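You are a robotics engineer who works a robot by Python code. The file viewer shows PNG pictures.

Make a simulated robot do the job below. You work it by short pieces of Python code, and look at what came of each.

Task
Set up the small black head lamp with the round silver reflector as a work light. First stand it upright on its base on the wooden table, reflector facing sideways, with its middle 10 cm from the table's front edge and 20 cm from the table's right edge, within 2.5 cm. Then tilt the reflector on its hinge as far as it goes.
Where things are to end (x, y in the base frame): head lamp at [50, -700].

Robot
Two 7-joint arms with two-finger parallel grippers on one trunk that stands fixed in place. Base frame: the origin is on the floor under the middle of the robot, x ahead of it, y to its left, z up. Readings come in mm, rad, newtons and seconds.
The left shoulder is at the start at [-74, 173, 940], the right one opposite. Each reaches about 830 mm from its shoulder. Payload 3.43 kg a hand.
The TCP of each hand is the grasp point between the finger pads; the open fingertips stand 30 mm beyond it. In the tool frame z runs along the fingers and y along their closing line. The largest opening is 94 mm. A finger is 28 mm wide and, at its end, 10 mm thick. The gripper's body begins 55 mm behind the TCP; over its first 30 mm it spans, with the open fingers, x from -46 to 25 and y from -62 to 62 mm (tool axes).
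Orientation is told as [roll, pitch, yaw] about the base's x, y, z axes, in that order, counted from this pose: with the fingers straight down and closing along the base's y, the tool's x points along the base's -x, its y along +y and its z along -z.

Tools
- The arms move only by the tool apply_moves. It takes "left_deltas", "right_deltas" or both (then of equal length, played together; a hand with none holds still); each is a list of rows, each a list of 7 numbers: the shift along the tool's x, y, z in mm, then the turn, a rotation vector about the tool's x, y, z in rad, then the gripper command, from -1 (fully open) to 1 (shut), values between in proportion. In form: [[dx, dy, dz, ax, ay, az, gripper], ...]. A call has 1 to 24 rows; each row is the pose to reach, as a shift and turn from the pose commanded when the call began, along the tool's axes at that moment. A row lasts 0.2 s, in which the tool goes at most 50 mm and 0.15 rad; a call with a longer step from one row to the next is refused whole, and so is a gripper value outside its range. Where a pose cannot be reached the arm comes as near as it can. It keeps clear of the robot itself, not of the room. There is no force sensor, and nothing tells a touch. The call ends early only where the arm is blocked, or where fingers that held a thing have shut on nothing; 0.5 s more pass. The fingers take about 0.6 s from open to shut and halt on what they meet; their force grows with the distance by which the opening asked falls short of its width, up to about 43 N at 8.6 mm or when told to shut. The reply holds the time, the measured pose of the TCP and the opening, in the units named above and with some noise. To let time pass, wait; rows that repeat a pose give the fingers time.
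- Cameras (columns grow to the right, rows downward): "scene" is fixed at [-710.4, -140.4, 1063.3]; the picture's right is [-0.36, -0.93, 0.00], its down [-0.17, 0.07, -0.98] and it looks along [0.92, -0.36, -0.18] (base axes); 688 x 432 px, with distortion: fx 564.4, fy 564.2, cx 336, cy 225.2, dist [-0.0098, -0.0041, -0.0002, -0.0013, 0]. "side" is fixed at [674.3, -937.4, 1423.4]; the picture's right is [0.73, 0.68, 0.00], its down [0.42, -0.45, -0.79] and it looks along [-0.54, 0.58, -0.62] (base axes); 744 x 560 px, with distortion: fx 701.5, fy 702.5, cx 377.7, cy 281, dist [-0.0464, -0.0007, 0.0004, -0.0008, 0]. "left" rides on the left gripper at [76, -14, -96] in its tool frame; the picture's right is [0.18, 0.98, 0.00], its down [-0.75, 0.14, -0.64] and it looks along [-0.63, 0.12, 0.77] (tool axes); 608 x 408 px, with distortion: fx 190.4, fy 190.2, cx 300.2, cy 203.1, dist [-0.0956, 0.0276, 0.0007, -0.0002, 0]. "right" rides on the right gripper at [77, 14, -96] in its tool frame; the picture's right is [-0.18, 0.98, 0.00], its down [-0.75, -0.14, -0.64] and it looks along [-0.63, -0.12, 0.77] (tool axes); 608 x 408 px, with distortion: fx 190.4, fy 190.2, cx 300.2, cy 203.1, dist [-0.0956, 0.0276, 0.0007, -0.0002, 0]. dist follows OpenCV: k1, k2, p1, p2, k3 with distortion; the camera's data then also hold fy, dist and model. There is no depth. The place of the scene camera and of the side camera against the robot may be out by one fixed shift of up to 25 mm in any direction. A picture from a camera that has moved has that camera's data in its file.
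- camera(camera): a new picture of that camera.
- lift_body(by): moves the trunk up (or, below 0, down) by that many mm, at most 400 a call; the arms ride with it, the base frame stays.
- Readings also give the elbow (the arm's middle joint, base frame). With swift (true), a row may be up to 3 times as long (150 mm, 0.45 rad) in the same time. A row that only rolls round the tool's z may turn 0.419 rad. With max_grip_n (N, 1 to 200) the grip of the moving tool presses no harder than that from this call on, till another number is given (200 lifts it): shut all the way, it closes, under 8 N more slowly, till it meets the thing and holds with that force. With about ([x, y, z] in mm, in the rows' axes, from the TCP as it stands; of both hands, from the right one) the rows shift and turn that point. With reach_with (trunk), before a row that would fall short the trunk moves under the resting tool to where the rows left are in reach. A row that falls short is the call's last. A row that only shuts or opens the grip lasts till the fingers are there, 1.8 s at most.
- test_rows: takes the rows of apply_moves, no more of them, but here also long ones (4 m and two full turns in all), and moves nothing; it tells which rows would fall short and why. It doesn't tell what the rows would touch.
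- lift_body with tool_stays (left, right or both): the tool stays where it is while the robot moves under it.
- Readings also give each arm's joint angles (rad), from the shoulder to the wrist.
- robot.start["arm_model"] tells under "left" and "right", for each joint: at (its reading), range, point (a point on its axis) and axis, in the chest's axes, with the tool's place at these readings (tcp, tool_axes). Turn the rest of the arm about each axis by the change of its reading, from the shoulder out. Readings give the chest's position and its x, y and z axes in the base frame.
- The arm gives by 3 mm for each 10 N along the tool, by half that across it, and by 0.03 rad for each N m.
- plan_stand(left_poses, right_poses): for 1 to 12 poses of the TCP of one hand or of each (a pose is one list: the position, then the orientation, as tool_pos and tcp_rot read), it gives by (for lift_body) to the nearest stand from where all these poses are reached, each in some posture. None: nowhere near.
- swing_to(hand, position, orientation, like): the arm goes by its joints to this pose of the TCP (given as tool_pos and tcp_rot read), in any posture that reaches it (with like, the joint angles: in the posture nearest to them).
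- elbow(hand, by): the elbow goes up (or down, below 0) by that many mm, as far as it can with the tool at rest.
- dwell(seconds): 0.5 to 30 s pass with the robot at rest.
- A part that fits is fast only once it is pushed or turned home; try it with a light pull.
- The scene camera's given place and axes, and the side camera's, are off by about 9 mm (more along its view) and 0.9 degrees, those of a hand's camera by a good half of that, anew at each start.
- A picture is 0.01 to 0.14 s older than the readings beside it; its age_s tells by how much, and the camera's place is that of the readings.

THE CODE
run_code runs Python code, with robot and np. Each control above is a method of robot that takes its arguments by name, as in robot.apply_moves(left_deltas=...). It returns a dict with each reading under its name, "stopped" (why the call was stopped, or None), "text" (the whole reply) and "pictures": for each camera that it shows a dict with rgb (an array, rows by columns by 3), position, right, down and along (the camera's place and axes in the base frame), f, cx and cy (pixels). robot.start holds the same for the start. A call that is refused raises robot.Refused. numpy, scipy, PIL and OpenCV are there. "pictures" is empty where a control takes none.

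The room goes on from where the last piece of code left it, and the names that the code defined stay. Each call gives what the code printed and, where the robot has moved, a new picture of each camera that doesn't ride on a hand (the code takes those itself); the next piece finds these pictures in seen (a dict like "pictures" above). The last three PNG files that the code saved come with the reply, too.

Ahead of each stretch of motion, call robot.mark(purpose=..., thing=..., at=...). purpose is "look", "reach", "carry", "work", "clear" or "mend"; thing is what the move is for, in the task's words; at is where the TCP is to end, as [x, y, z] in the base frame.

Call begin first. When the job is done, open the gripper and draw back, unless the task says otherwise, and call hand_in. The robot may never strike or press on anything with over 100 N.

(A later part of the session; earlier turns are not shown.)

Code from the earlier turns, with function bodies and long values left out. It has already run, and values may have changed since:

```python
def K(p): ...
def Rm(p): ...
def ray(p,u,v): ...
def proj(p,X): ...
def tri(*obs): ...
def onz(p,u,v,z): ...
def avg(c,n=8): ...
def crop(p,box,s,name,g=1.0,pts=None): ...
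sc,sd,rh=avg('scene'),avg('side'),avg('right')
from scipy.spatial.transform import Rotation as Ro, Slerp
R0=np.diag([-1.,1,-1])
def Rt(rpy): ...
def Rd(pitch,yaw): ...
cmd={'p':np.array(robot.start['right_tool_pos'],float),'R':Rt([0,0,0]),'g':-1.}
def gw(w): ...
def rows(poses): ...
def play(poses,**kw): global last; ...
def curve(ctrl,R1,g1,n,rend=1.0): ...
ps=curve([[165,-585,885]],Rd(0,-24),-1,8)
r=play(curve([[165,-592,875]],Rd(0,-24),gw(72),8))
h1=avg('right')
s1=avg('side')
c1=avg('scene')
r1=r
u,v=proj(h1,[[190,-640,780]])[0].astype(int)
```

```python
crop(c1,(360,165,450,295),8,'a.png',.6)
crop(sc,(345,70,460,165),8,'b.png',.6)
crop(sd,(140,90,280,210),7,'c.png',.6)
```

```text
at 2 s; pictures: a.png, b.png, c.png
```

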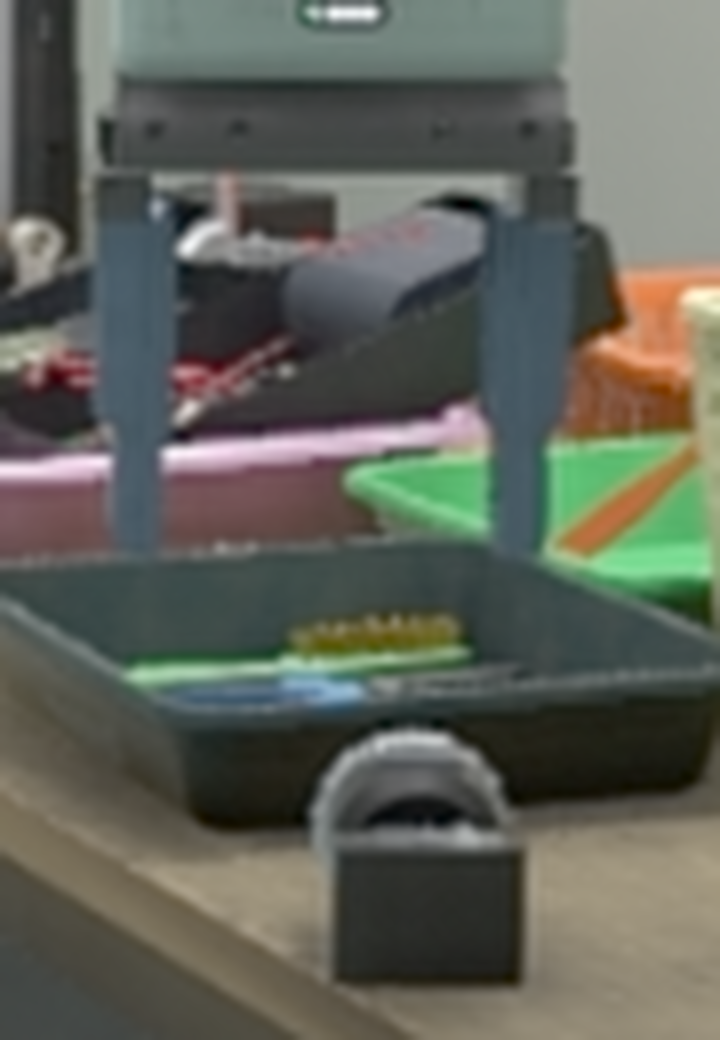

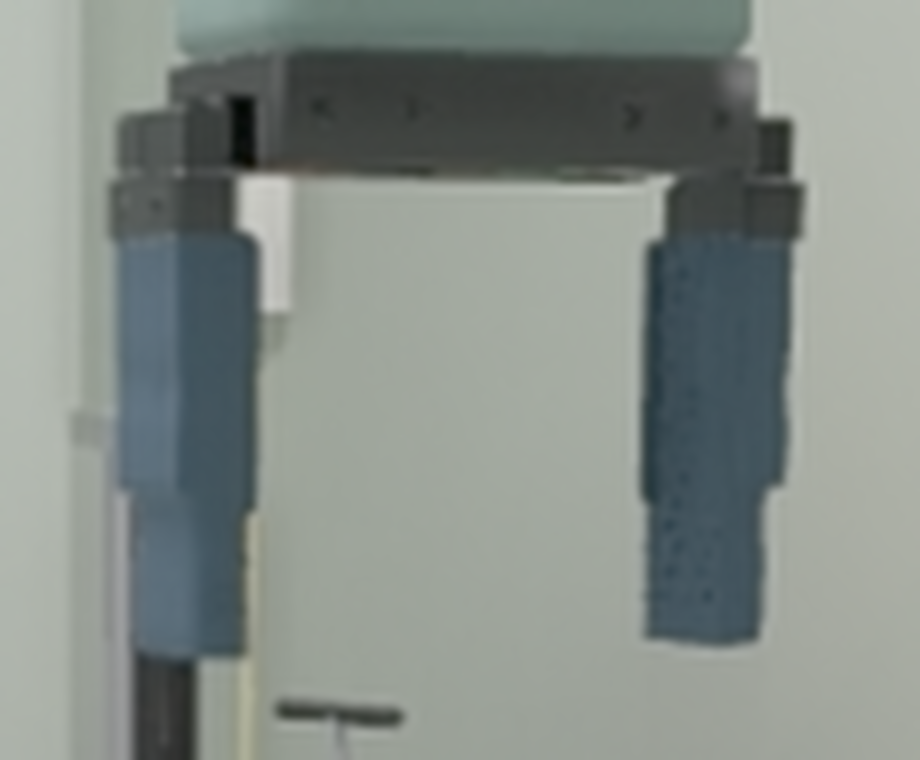

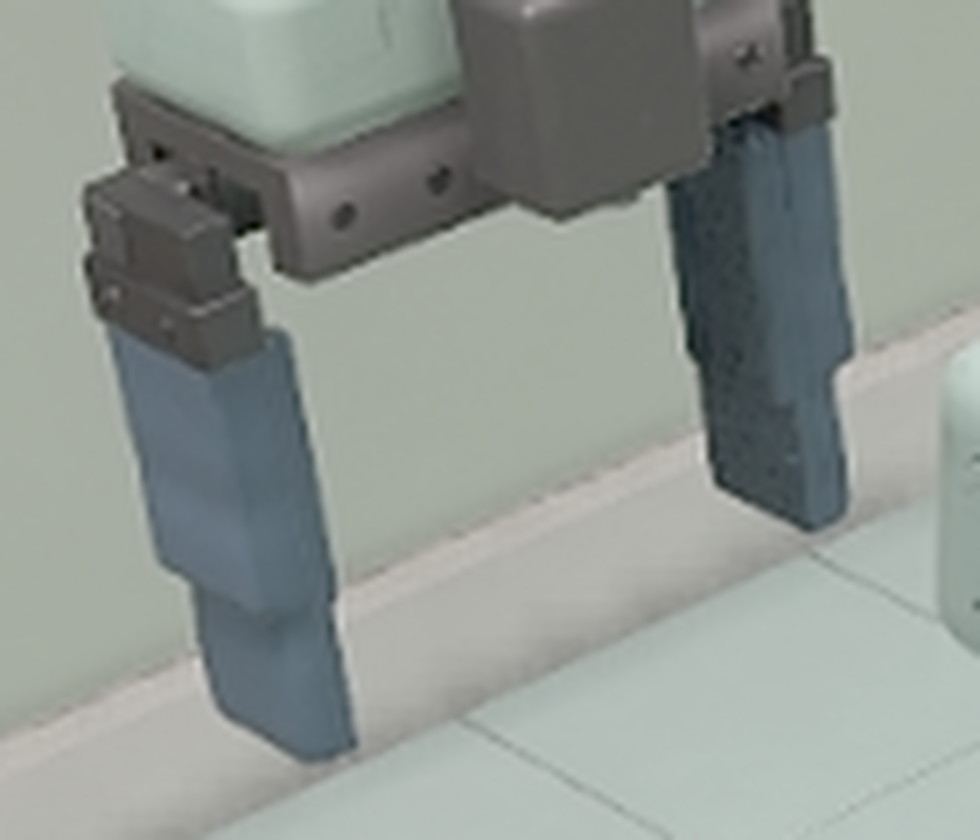

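```python
from scipy.optimize import least_squares
def px(o,s,u,v): return (o[0]+u/s-.5,o[1]+v/s-.5)
def T(r): return np.array(r['right_tool_pos'],float),Rt(r['right_tcp_rot']),r['right_width']
for p in (sc,c1): p['n']='scene'
for p in (sd,s1): p['n']='side'
for p in (rh,h1): p['n']='right'
r0=robot.start
tips=[] # pic, reading, sx, sy, px
def addtips(p,r,o,s,L):
    for sx,sy,u,v in L: tips.append((p,T(r),sx,sy,px(o,s,u,v)))
addtips(h1,r1,(200,130),6,[(1,-1,272,233),(-1,-1,338,400),(1,1,868,130),(-1,1,877,325)])
addtips(rh,r0,(200,130),6,[(1,-1,190,248),(-1,-1,263,408),(1,1,963,120),(-1,1,963,310)])
addtips(s1,r1,(185,285),6,[(-1,-1,256,459),(-1,1,621,349),(1,1,586,280)])
addtips(sd,r0,(140,90),7,[(-1,-1,357,746),(-1,1,808,532),(1,1,714,485)])
addtips(sc,r0,(345,70),8,[(1,1,246,656),(-1,-1,646,638),(1,-1,708,644)])
addtips(c1,r1,(360,165),8,[(1,1,160,555),(1,-1,495,555)])
H1=lambda u,v:(h1,px((233,137),12,u,v)); SD=lambda u,v:(sd,px((220,388),14,u,v)); SC=lambda u,v:(sc,px((385,245),16,u,v)); RH=lambda u,v:(rh,px((245,158),18,u,v))
pts={'A':[H1(322,243),SD(108,250),SC(652,422),RH(220,268)],'B':[H1(757,172),SD(585,100),SC(272,422),RH(555,338)],
'C':[H1(372,103),SD(158,495),SC(645,692),RH(258,152)],'D':[H1(762,45),SC(272,685),RH(580,218)],
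'speck':[H1(167,110),(s1,px((185,285),6,174,856))],'btn':[H1(550,335),SD(368,290),RH(355,405)],
'corner':[(sc,px((230,130),3,872,683)),(sd,px((0,280),3,371,72))]}
ontable=['speck','corner']
CAL={n:np.zeros(6) for n in ('scene','side','right')}
def fix(p,c=None):
    c=CAL[p['n']] if c is None else c
    R=Rm(p); q=dict(p); q['position']=p['position']+R.T@c[:3]; R2=Ro.from_rotvec(c[3:]).as_matrix()@R
    q['right'],q['down'],q['along']=R2; return q
def bundle():
    global W,ZT
    names=list(pts)
    x0=np.r_[np.zeros(18),13.5,30,755,np.concatenate([tri(*[(p,*uv) for p,uv in pts[n]])[0] for n in names])]
    def res(x):
        C={'scene':x[:6],'side':x[6:12],'right':x[12:18]};o=[]
        for p,(t,R,w),sx,sy,uv in tips: o+=list((proj(fix(p,C[p['n']]),t+R@[sx*x[18],sy*w/2,x[19]])[0]-uv)/.5)
        for i,n in enumerate(names):
            X=x[21+3*i:24+3*i]
            for p,uv in pts[n]: o+=list((proj(fix(p,C[p['n']]),X)[0]-uv)/.5)
            if n in ontable:o.append((X[2]-x[20])/.3)
        for n in C:
            o+=list(C[n][:3]/(3 if n=='right' else 14))+list(C[n][3:]/(.006 if n=='right' else .01))
        o+=[(x[18]-13.5)/1,(x[19]-30)/.5]
        return np.array(o)
    s=least_squares(res,x0,loss='soft_l1',x_scale='jac');x=s.x
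    CAL.update({'scene':x[:6],'side':x[6:12],'right':x[12:18]});ZT=x[20]
    W={n:x[21+3*i:24+3*i] for i,n in enumerate(names)}
    np.set_printoptions(suppress=True,precision=3)
    print(CAL,x[18:21],'rms',np.sqrt(np.mean(res(x)**2)),np.abs(res(x)).max())
    for n in W: print(n,W[n].round(1))
bundle()
d=W['B']-W['A']+W['D']-W['C'];print(np.degrees(np.arctan2(-d[0],d[1])),np.linalg.norm(d)/2)
```

```text
{'scene': array([-1.883, 14.724,  7.594,  0.006,  0.01 , -0.004]), 'side': array([11.246,  6.86 ,  1.128,  0.006,  0.005, -0.005]), 'right': array([ 2.416, -0.442,  4.16 ,  0.004, -0.003,  0.004])} [ 13.123  29.919 738.461] rms 0.8040216929468448 2.63342582877533
A [ 157.3 -639.1  771.8]
B [ 174.4 -600.7  772.2]
C [ 157.4 -639.4  739.9]
D [ 175.1 -601.7  740.2]
speck [ 145.9 -657.9  738.5]
btn [ 177.4 -627.1  772.2]
corner [-149.4 -606.3  738.5]
-24.539104217392396 41.81545781437563
at 2 s; pictures: none, as the robot has not moved
```

```python
O0=(W['C']+W['D']+W['A']+W['B'])/4;O0[2]=740;Y0=-24.3
L0=Ro.from_euler('z',Y0,degrees=True).as_matrix()
def loc(X,O=None,L=None):
    O=O0 if O is None else O;L=L0 if L is None else L
    return (L.T@(np.array(X)-O)).round(1)
def circ(c,r,tilt,off=0,n=360):
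    t=np.linspace(0,2*np.pi,n);Rr=Ro.from_euler('y',-tilt,degrees=True).as_matrix()
    return np.array(c)+np.c_[np.full(n,off),r*np.cos(t),r*np.sin(t)]@Rr.T
def dcurve(p,X,uv):
    q=proj(fix(p),X);a,b=q[:-1],q[1:];e=b-a;t=np.clip(((uv-a)*e).sum(1)/((e*e).sum(1)+1e-12),0,1)
    d=np.linalg.norm(a+e*t[:,None]-uv,axis=1);i=d.argmin();w=np.array(uv)-a[i]
    return d[i]*np.sign(e[i,0]*w[1]-e[i,1]*w[0])
lens=[SD(*a) for a in [(600,542),(700,555),(765,620),(292,790),(340,690),(450,590)]]
front=[SD(*a) for a in [(745,735),(600,855),(450,898),(330,868),(793,640)]]+[H1(*a) for a in [(620,760),(520,735),(750,720),(860,620)]]+[SC(*a) for a in [(430,175),(290,228),(565,232),(225,360)]]
back=[SD(*a) for a in [(560,443),(400,505),(280,600),(700,460)]]+[H1(*a) for a in [(530,680),(640,680),(740,645),(820,560)]]
def res(x):
    c=[x[0],x[6],x[1]]
    return [dcurve(p,O0+circ(c,x[4],x[3])@L0.T,uv) for p,uv in lens]+[dcurve(p,O0+circ(c,x[2],x[3])@L0.T,uv) for p,uv in front]+[dcurve(p,O0+circ(c,x[2],x[3],-x[5])@L0.T,uv) for p,uv in back]
s=least_squares(res,[58,24,23,0,21,7,0]);print(s.x,s.fun.round(1))
print('btn',loc(W['btn']))
def tf(*o):
    X,e=tri(*[(fix(p),*uv) for p,uv in o]);return loc(X),e
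print('block back R',tf(H1(497,597),SD(320,405)),'L',tf(H1(722,565),SD(560,335)))
print('strip back',tf(H1(445,252),SD(248,252)),'front',tf(H1(503,445),SD(308,445)))
print('body front R',tf(H1(440,460),SD(240,492)))
def onplane(o,ax,val,O=None,L=None):
    O=O0 if O is None else O;L=L0 if L is None else L
    a,d=ray(fix(o[0]),*o[1]);a=L.T@(a-O);d=L.T@d;return (a+d*(val-a[ax])/d[ax]).round(1)
for a in [(375,270),(735,210),(770,415),(700,425),(600,440),(590,497),(795,350),(803,430),(450,480),(455,540)]: print(a,[onplane(H1(*a),2,z) for z in (30,20,5)])
```

```text
[55.277 21.89  22.077 -2.54  20.507 10.291  0.581] [ 0.3  0.4  0.2  0.2 -1.  -0.2 -0.7 -0.1  0.4  0.1  0.5 -0.1  0.   0.8
  0.4 -1.2 -0.9 -1.1 -0.7 -0.  -1.  -0.5  0.6 -0.4 -0.   0.4  1.7]
btn [13.2 -1.6 32.2]
block back R (array([ 34.3, -10.4,  43.7]), [np.float64(0.7), np.float64(0.7)]) L (array([34.6, 11.1, 43.2]), [np.float64(0.1), np.float64(0.1)])
strip back (array([ 3.6, -9.8, 30.7]), [np.float64(0.1), np.float64(0.1)]) front (array([ 25.8, -10.1,  29.3]), [np.float64(0.2), np.float64(0.2)])
body front R (array([ 27.2, -16.9,  27.9]), [np.float64(0.1), np.float64(0.1)])
(375, 270) [array([  4.5, -16.9,  30. ]), array([  9.1, -19.8,  20. ]), array([ 16.1, -24.2,   5. ])]
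(735, 210) [array([ 4.4, 18. , 30. ]), array([ 9. , 16.8, 20. ]), array([15.9, 15.1,  5. ])]
(770, 415) [array([26.6, 17.2, 30. ]), array([32.3, 16. , 20. ]), array([40.9, 14.2,  5. ])]
(700, 425) [array([26.5, 10.2, 30. ]), array([32.2,  8.6, 20. ]), array([40.8,  6.3,  5. ])]
(600, 440) [array([26.5,  0. , 30. ]), array([32.2, -2. , 20. ]), array([40.8, -5.2,  5. ])]
(590, 497) [array([32.9, -2.5, 30. ]), array([38.9, -4.7, 20. ]), array([48., -8.,  5.])]
(795, 350) [array([19.8, 20.9, 30. ]), array([25.2, 19.9, 20. ]), array([33.3, 18.4,  5. ])]
(803, 430) [array([28.8, 20.2, 30. ]), array([34.6, 19.1, 20. ]), array([43.4, 17.5,  5. ])]
(450, 480) [array([ 28.5, -16. ,  30. ]), array([ 34.3, -18.9,  20. ]), array([ 43. , -23.2,   5. ])]
(455, 540) [array([ 35.6, -17.4,  30. ]), array([ 41.7, -20.4,  20. ]), array([ 51. , -24.8,   5. ])]
at 2 s; pictures: none, as the robot has not moved
```

```python
G=O0+L0@[18,0,35]
robot.mark(purpose='reach',thing='head lamp',at=list(map(float,G)))
ps=curve([G+[0,0,70],G+[0,0,45],G+[0,0,25],G],Rd(0,Y0),gw(72),8)
for p,_,_ in ps: print(loc(p))
r2=play(ps)
def snap():
    o=[avg(n) for n in ('right','side','scene')]
    for p,n in zip(o,('right','side','scene')):p['n']=n
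    return o
h2,s2,c2=snap()
model=np.array([[0,-21,32],[0,21,32],[0,-21,0],[0,21,0],[13.2,-1.6,32.2],[27,-17,28],[27,17,28]])
crop(h2,(220,110,380,260),7,'a.png',.55,None)
crop(s2,(200,340,330,470),8,'b.png',.55)
crop(fix(h2),(220,110,380,260),7,'c.png',.55,O0+np.r_[model,circ([55.3,0,22],22,0,0,30)]@L0.T)
```

```text
[ -8.2  21.6 130.5]
[  1.8  13.4 118.1]
[ 11.    5.8 100.7]
[16.1  1.6 81.9]
[17.7  0.2 64.1]
[18.   0.  49.1]
[18.   0.  38.8]
[18.  0. 35.]
stopped None t 4.3 pos [182.8, -627.3, 775.5] cmd [ 182.5 -627.6  775. ] rot [ -0.06   0.11 -24.24] w 72.2 q [0.883, 0.45, -0.195, 1.381, 0.082, 0.93, -0.688]
at 4 s; pictures: scene, side, a.png, b.png, c.png
```

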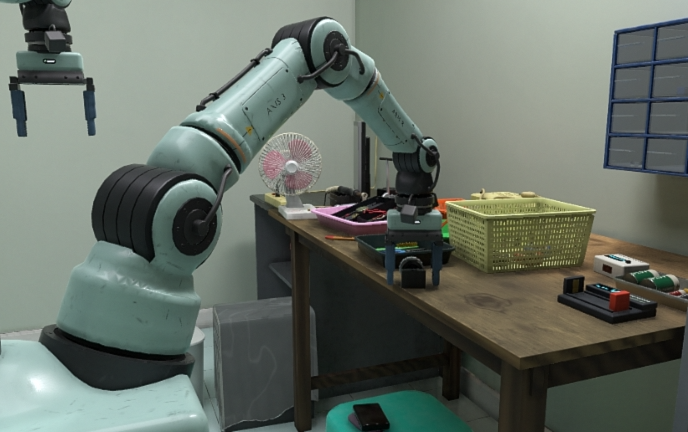

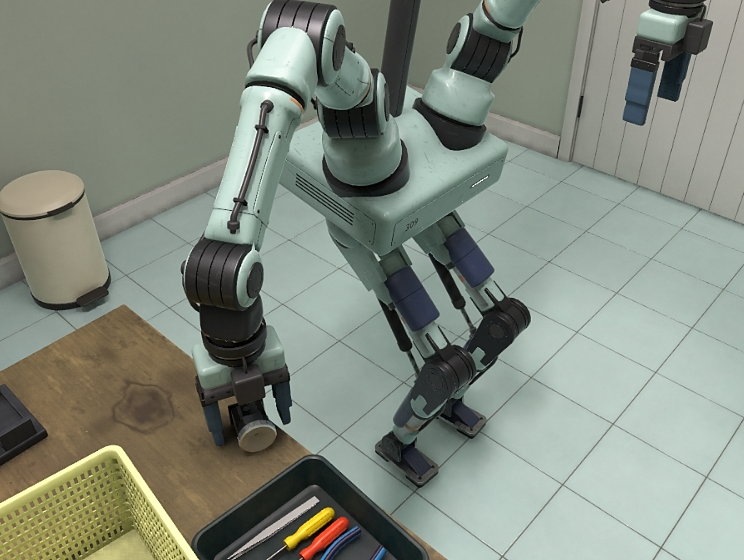

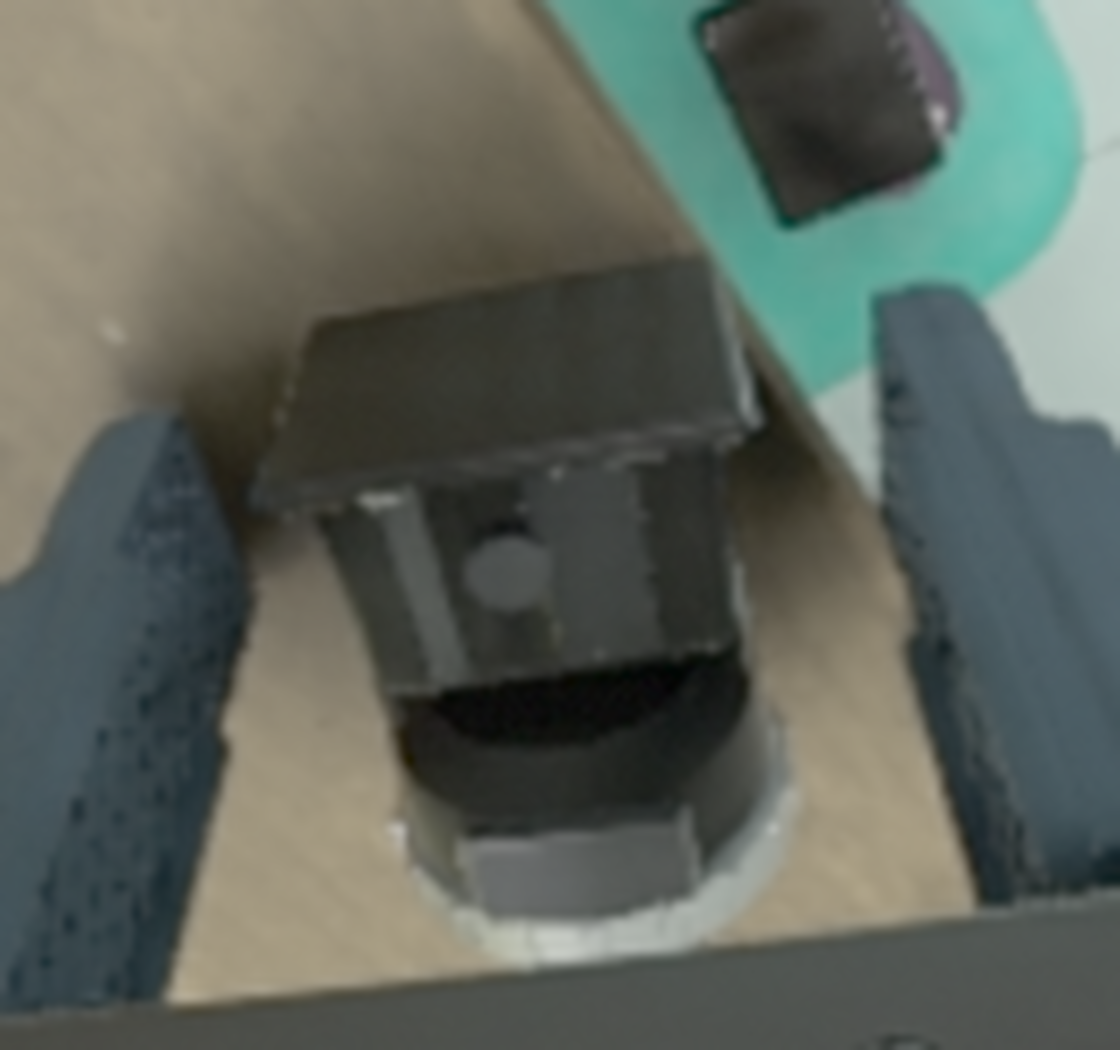

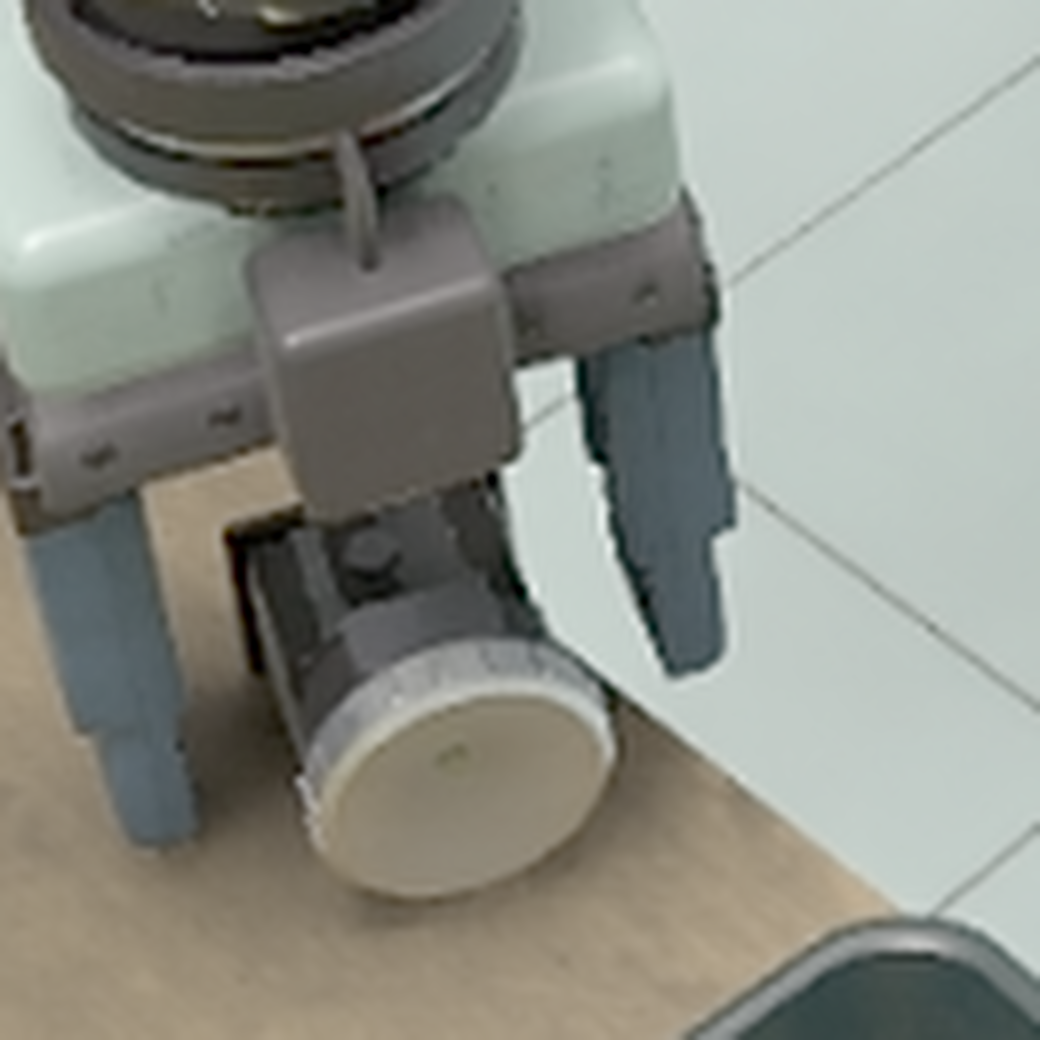

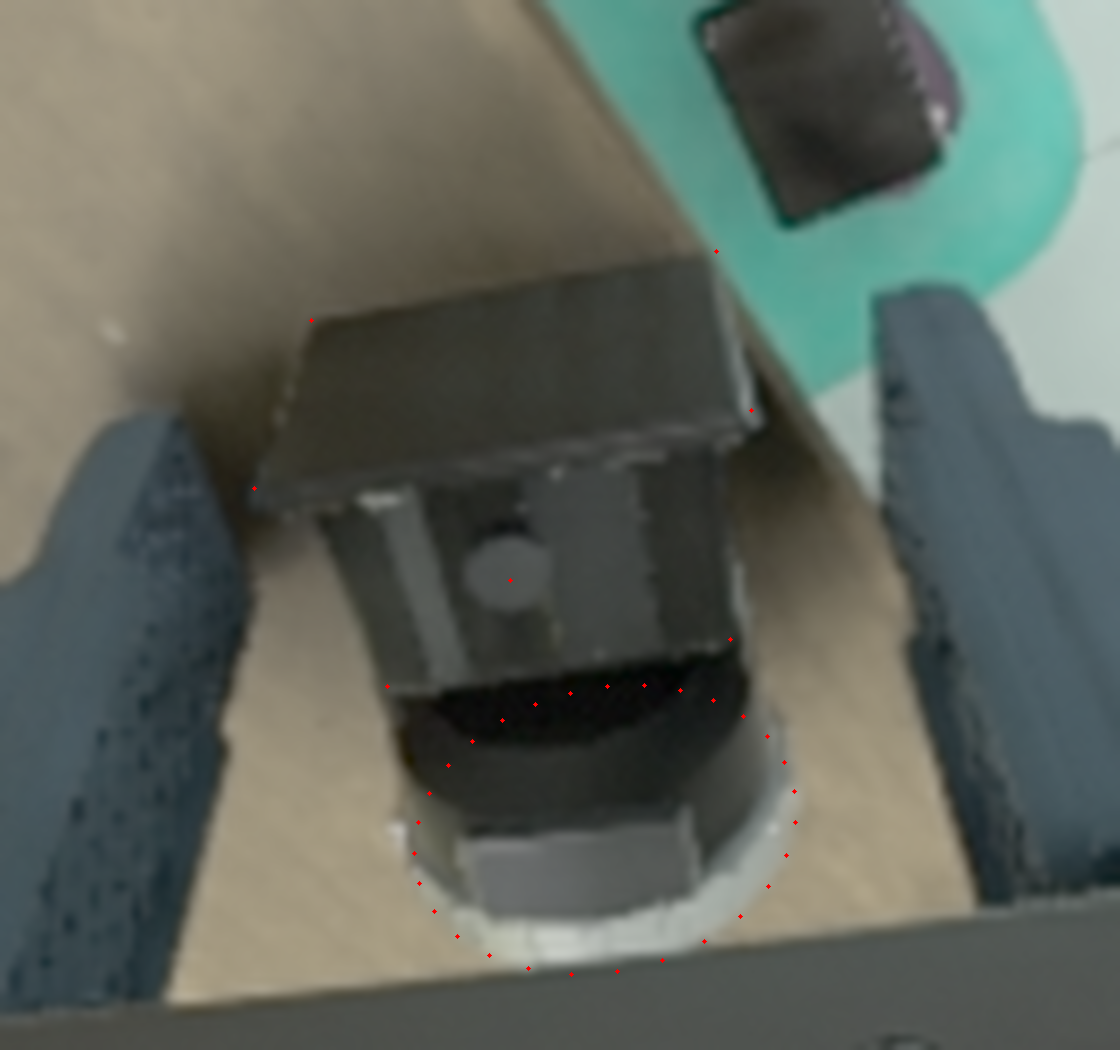

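```python
r3=play([(cmd['p'],cmd['R'],1.)],max_grip_n=16)
h3,s3,c3=snap()
crop(s3,(200,340,330,470),8,'b.png',.55)
crop(fix(h3),(220,110,380,260),7,'c.png',.55,O0+np.r_[model,circ([55.3,0,22],22,0,0,30)]@L0.T)
```

```text
stopped None t 7.6 pos [182.7, -627.3, 775.6] cmd [ 182.5 -627.6  775. ] rot [ -0.06   0.11 -24.24] w 37.8 q [0.883, 0.45, -0.195, 1.382, 0.084, 0.929, -0.688]
at 8 s; pictures: scene, side, b.png, c.png
```

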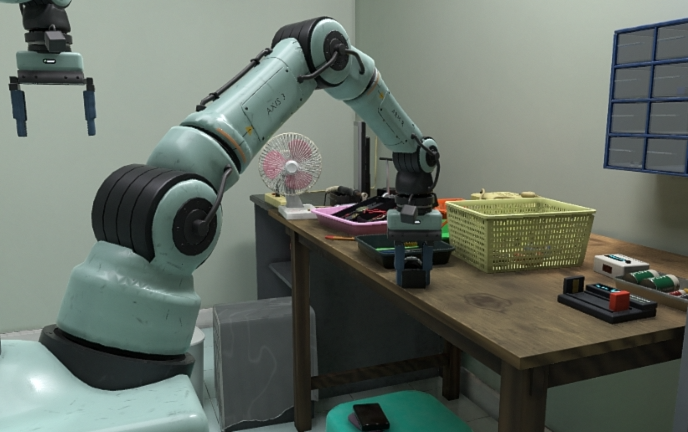

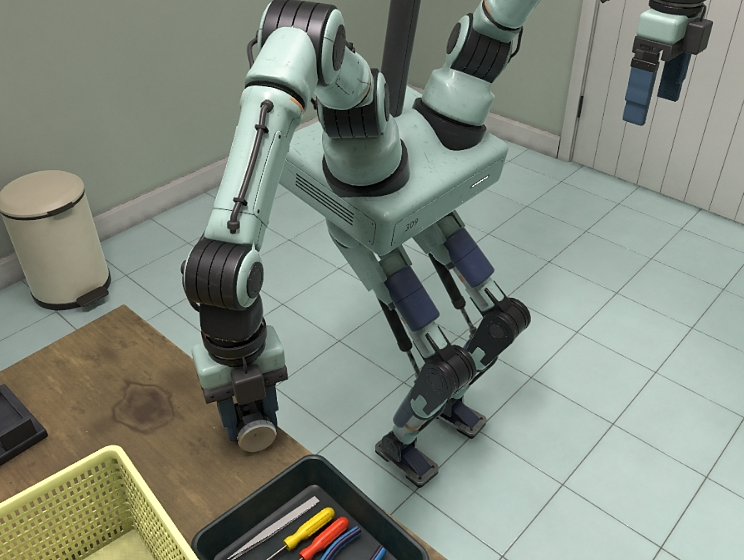

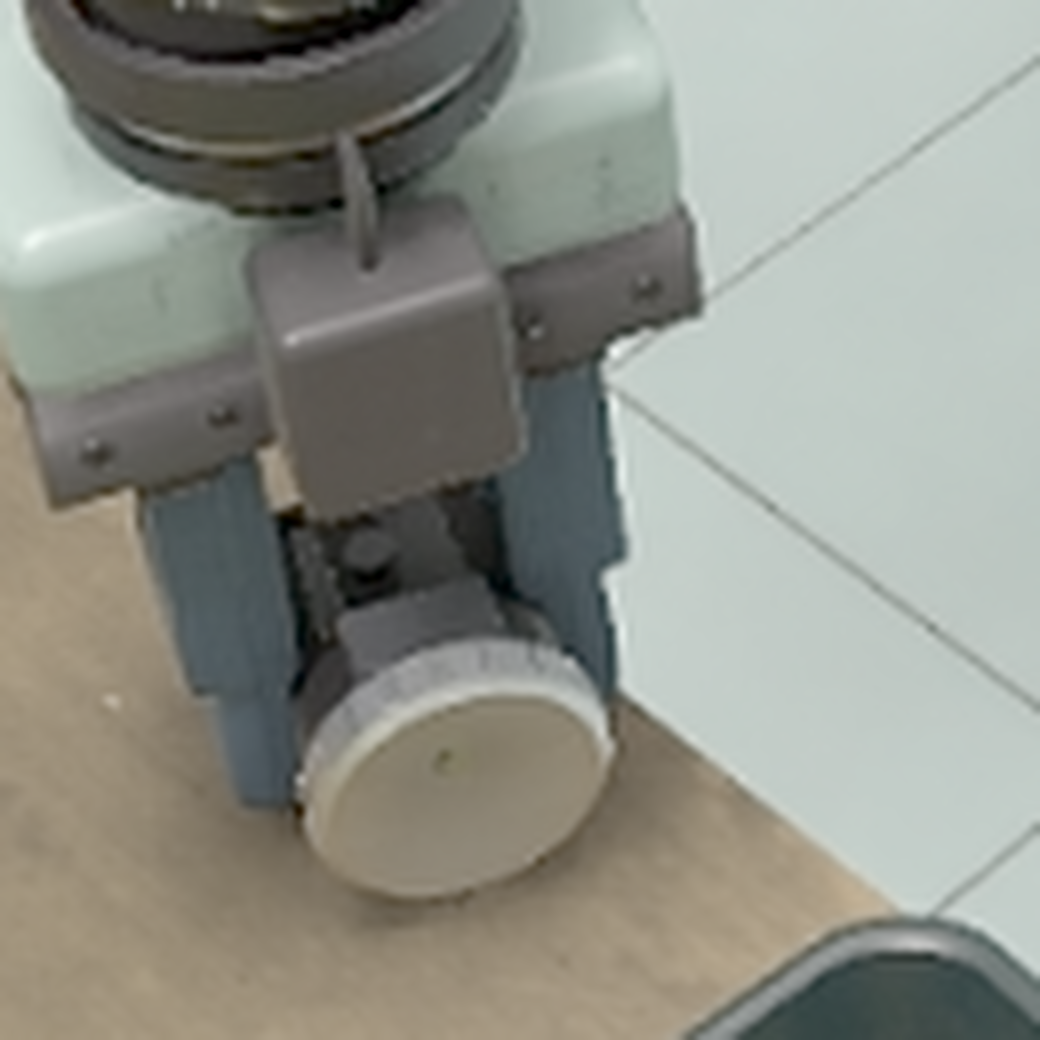

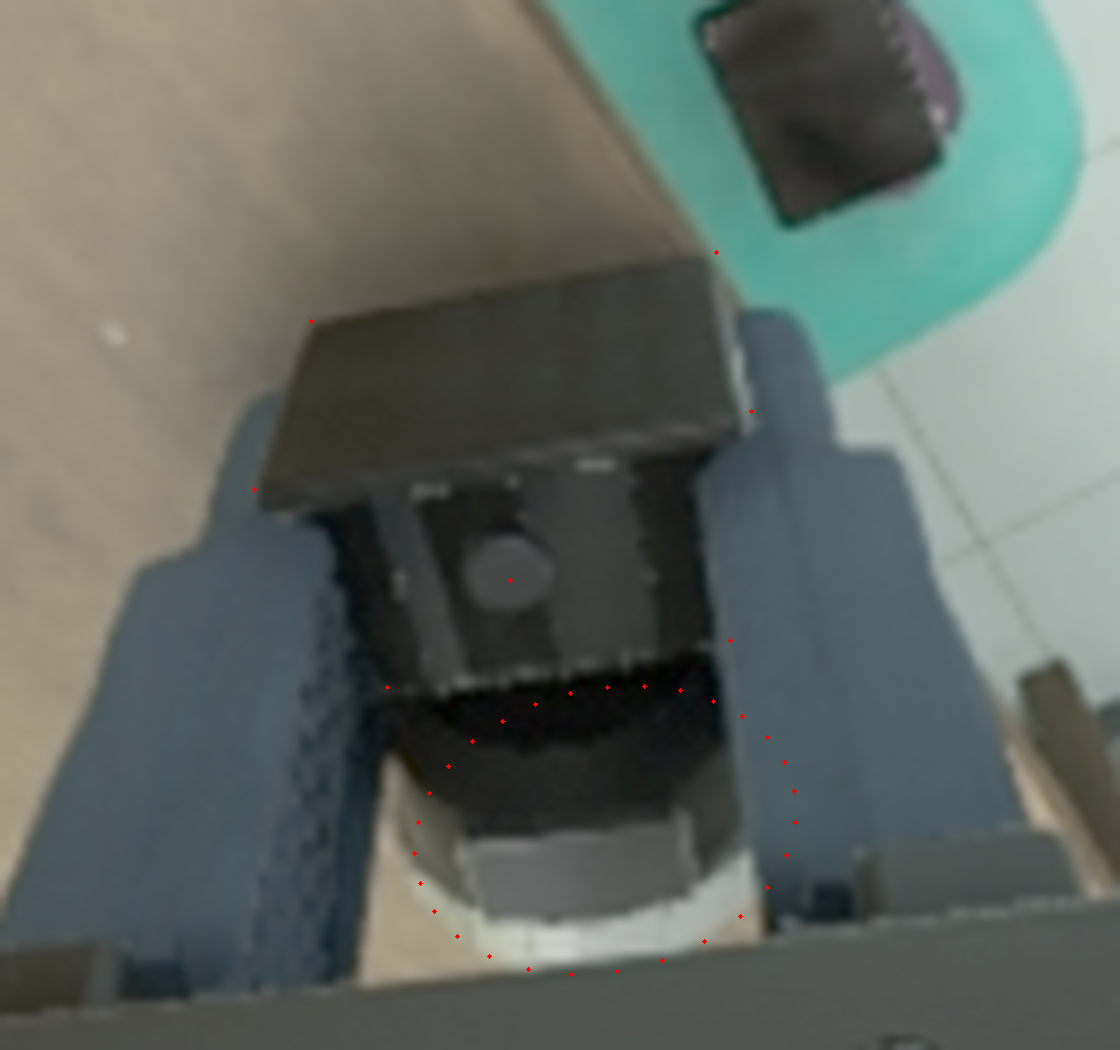

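```python
G1=np.array([40,-702,775.])
robot.mark(purpose='carry',thing='head lamp',at=list(map(float,G1)))
p0=cmd['p']
ps=curve([p0+[0,0,45],G1+[0,0,60],G1+[0,0,25],G1],Rd(0,0),1,11,rend=.85)
r4=play(ps)
h4,s4,c4=snap()
L1=np.eye(3);O1=G1-[18,0,35]
crop(c4,(440,220,550,330),9,'a.png',.55)
crop(s4,(95,330,225,460),8,'b.png',.55)
crop(fix(h4),(220,110,380,260),7,'c.png',.55,O1+np.r_[model,circ([55.3,0,22],22,0,0,30)]@L1.T)
```

```text
stopped None t 10.5 pos [41.7, -701.6, 773.8] cmd [  40. -702.  775.] rot [0.   0.06 0.06] w 37.8 q [1.271, 0.517, -0.124, 1.262, 0.195, 0.995, -1.475]
at 10 s; pictures: scene, side, a.png, b.png, c.png
```

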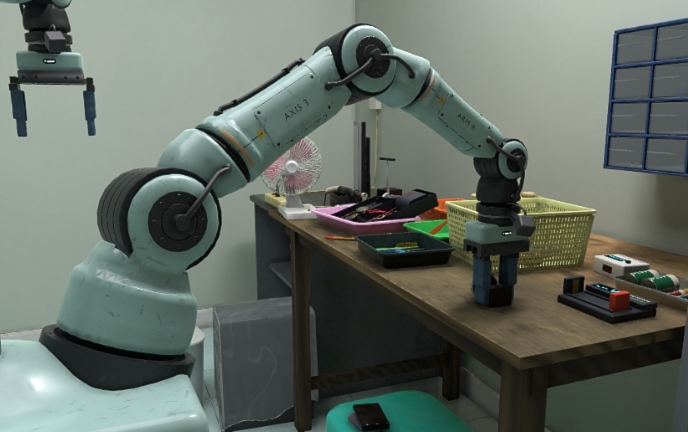

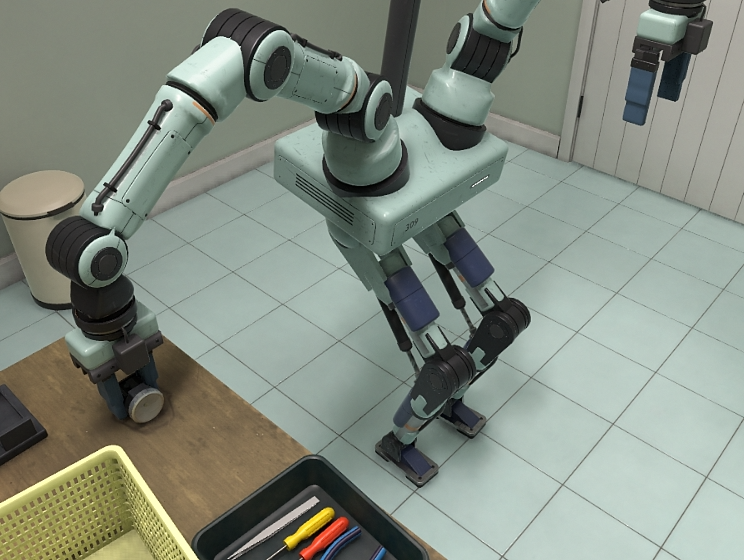

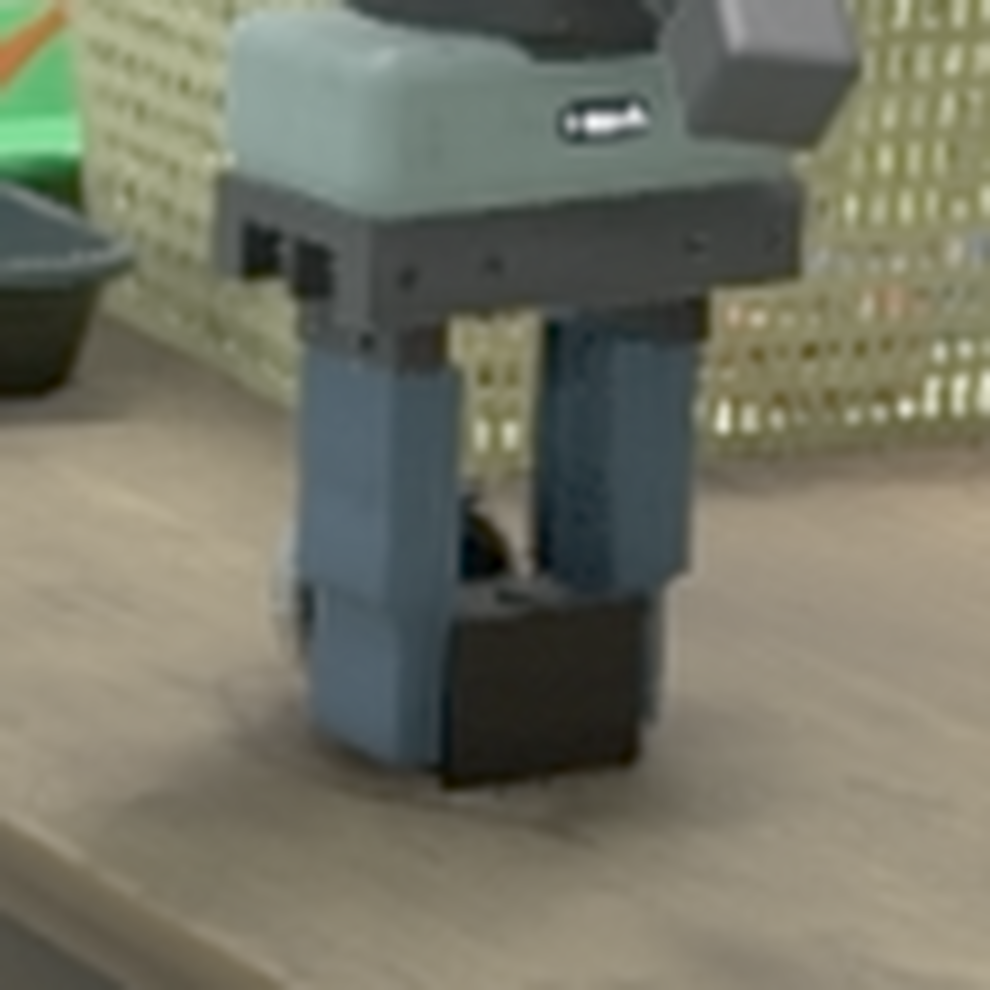

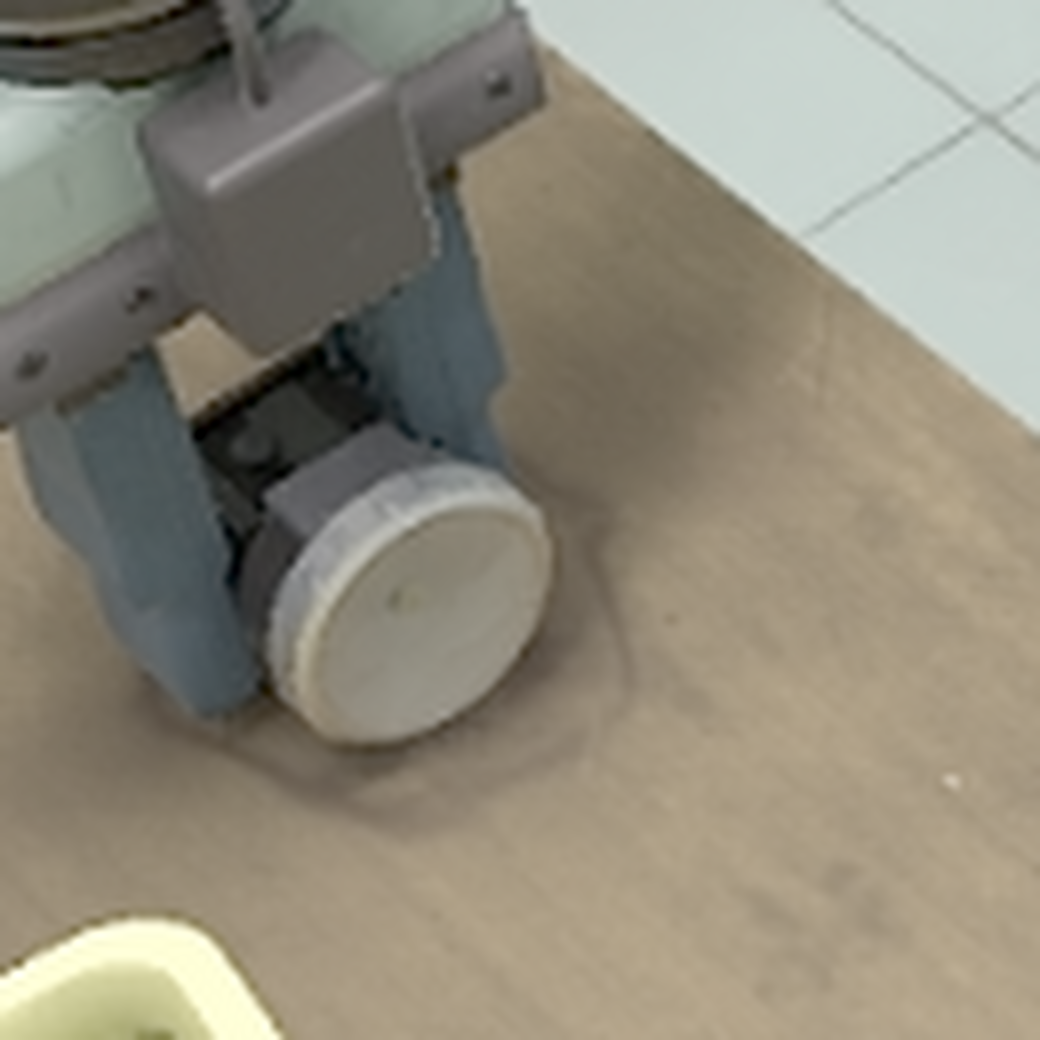

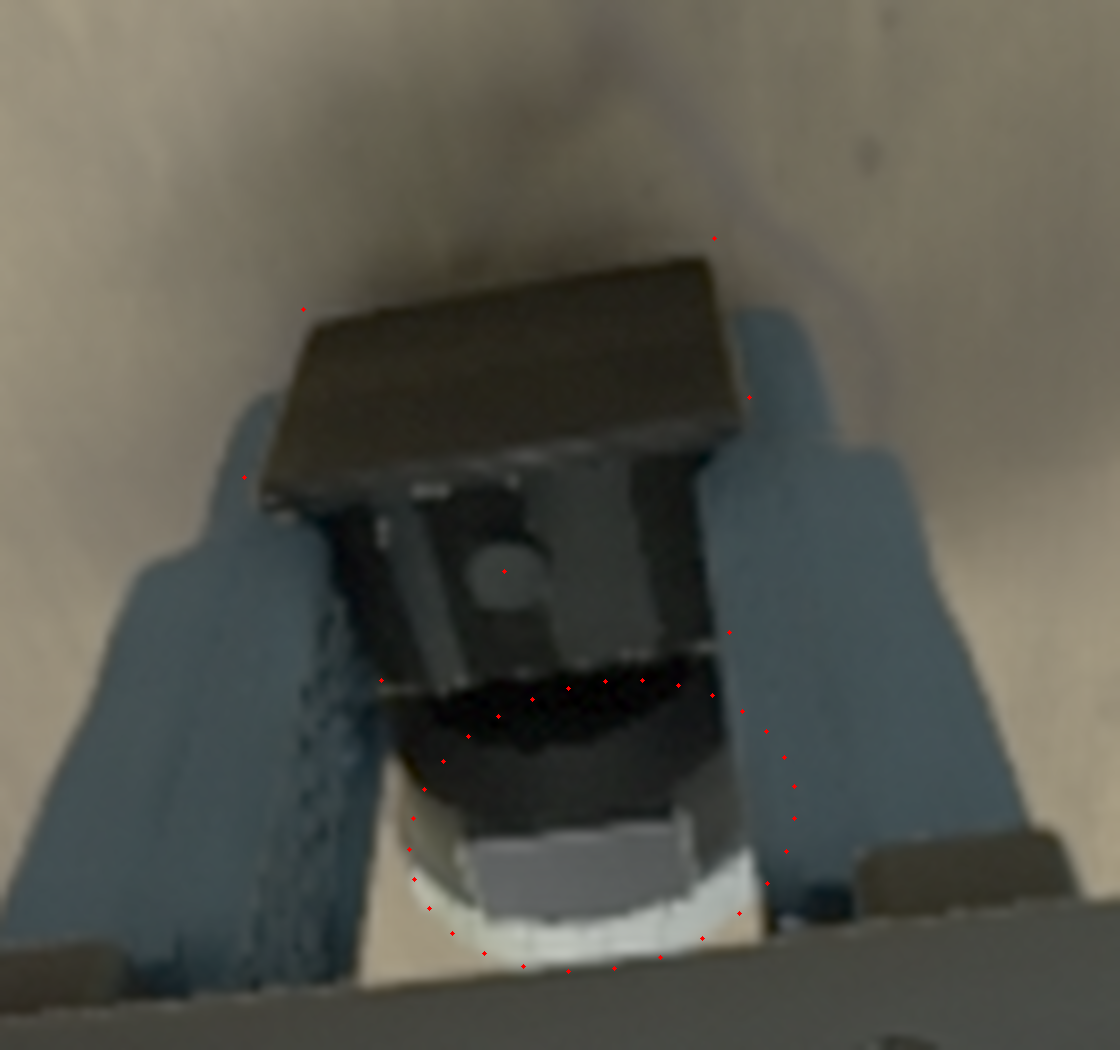

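```python
O1=np.array([23.2,-701.8,740])
Rg=Rd(25,0);G2=O1+[50.5,0,22.5]-18*Rg[:,2]
robot.mark(purpose='clear',thing='head lamp',at=list(map(float,G1)))
play([(cmd['p'],cmd['R'],gw(66))])
robot.mark(purpose='reach',thing='reflector',at=list(map(float,G2)))
r5=play(curve([(G1+G2)/2+[0,0,6],G2],Rg,gw(66),6))
h5,s5,c5=snap()
crop(c5,(440,240,530,330),11,'a.png',.5)
crop(s5,(95,340,195,440),10,'b.png',.55)
crop(fix(h5),(220,70,380,220),7,'c.png',.5,O1+np.r_[model,circ([55.3,0,22],22,0,0,30)]@L1.T)
```

```text
stopped None t 11.0 pos [41.7, -701.6, 773.8] cmd [  40. -702.  775.] rot [-0.11  0.06  0.06] w 65.7 q [1.271, 0.517, -0.124, 1.262, 0.195, 0.995, -1.475]
stopped None t 12.7 pos [81.1, -701.5, 777.5] cmd [  81.3 -701.8  778.8] rot [-0.06 24.92 -0.11] w 65.7 q [0.956, 0.688, -0.318, 0.974, -0.176, 1.283, -1.103]
at 13 s; pictures: scene, side, a.png, b.png, c.png
```

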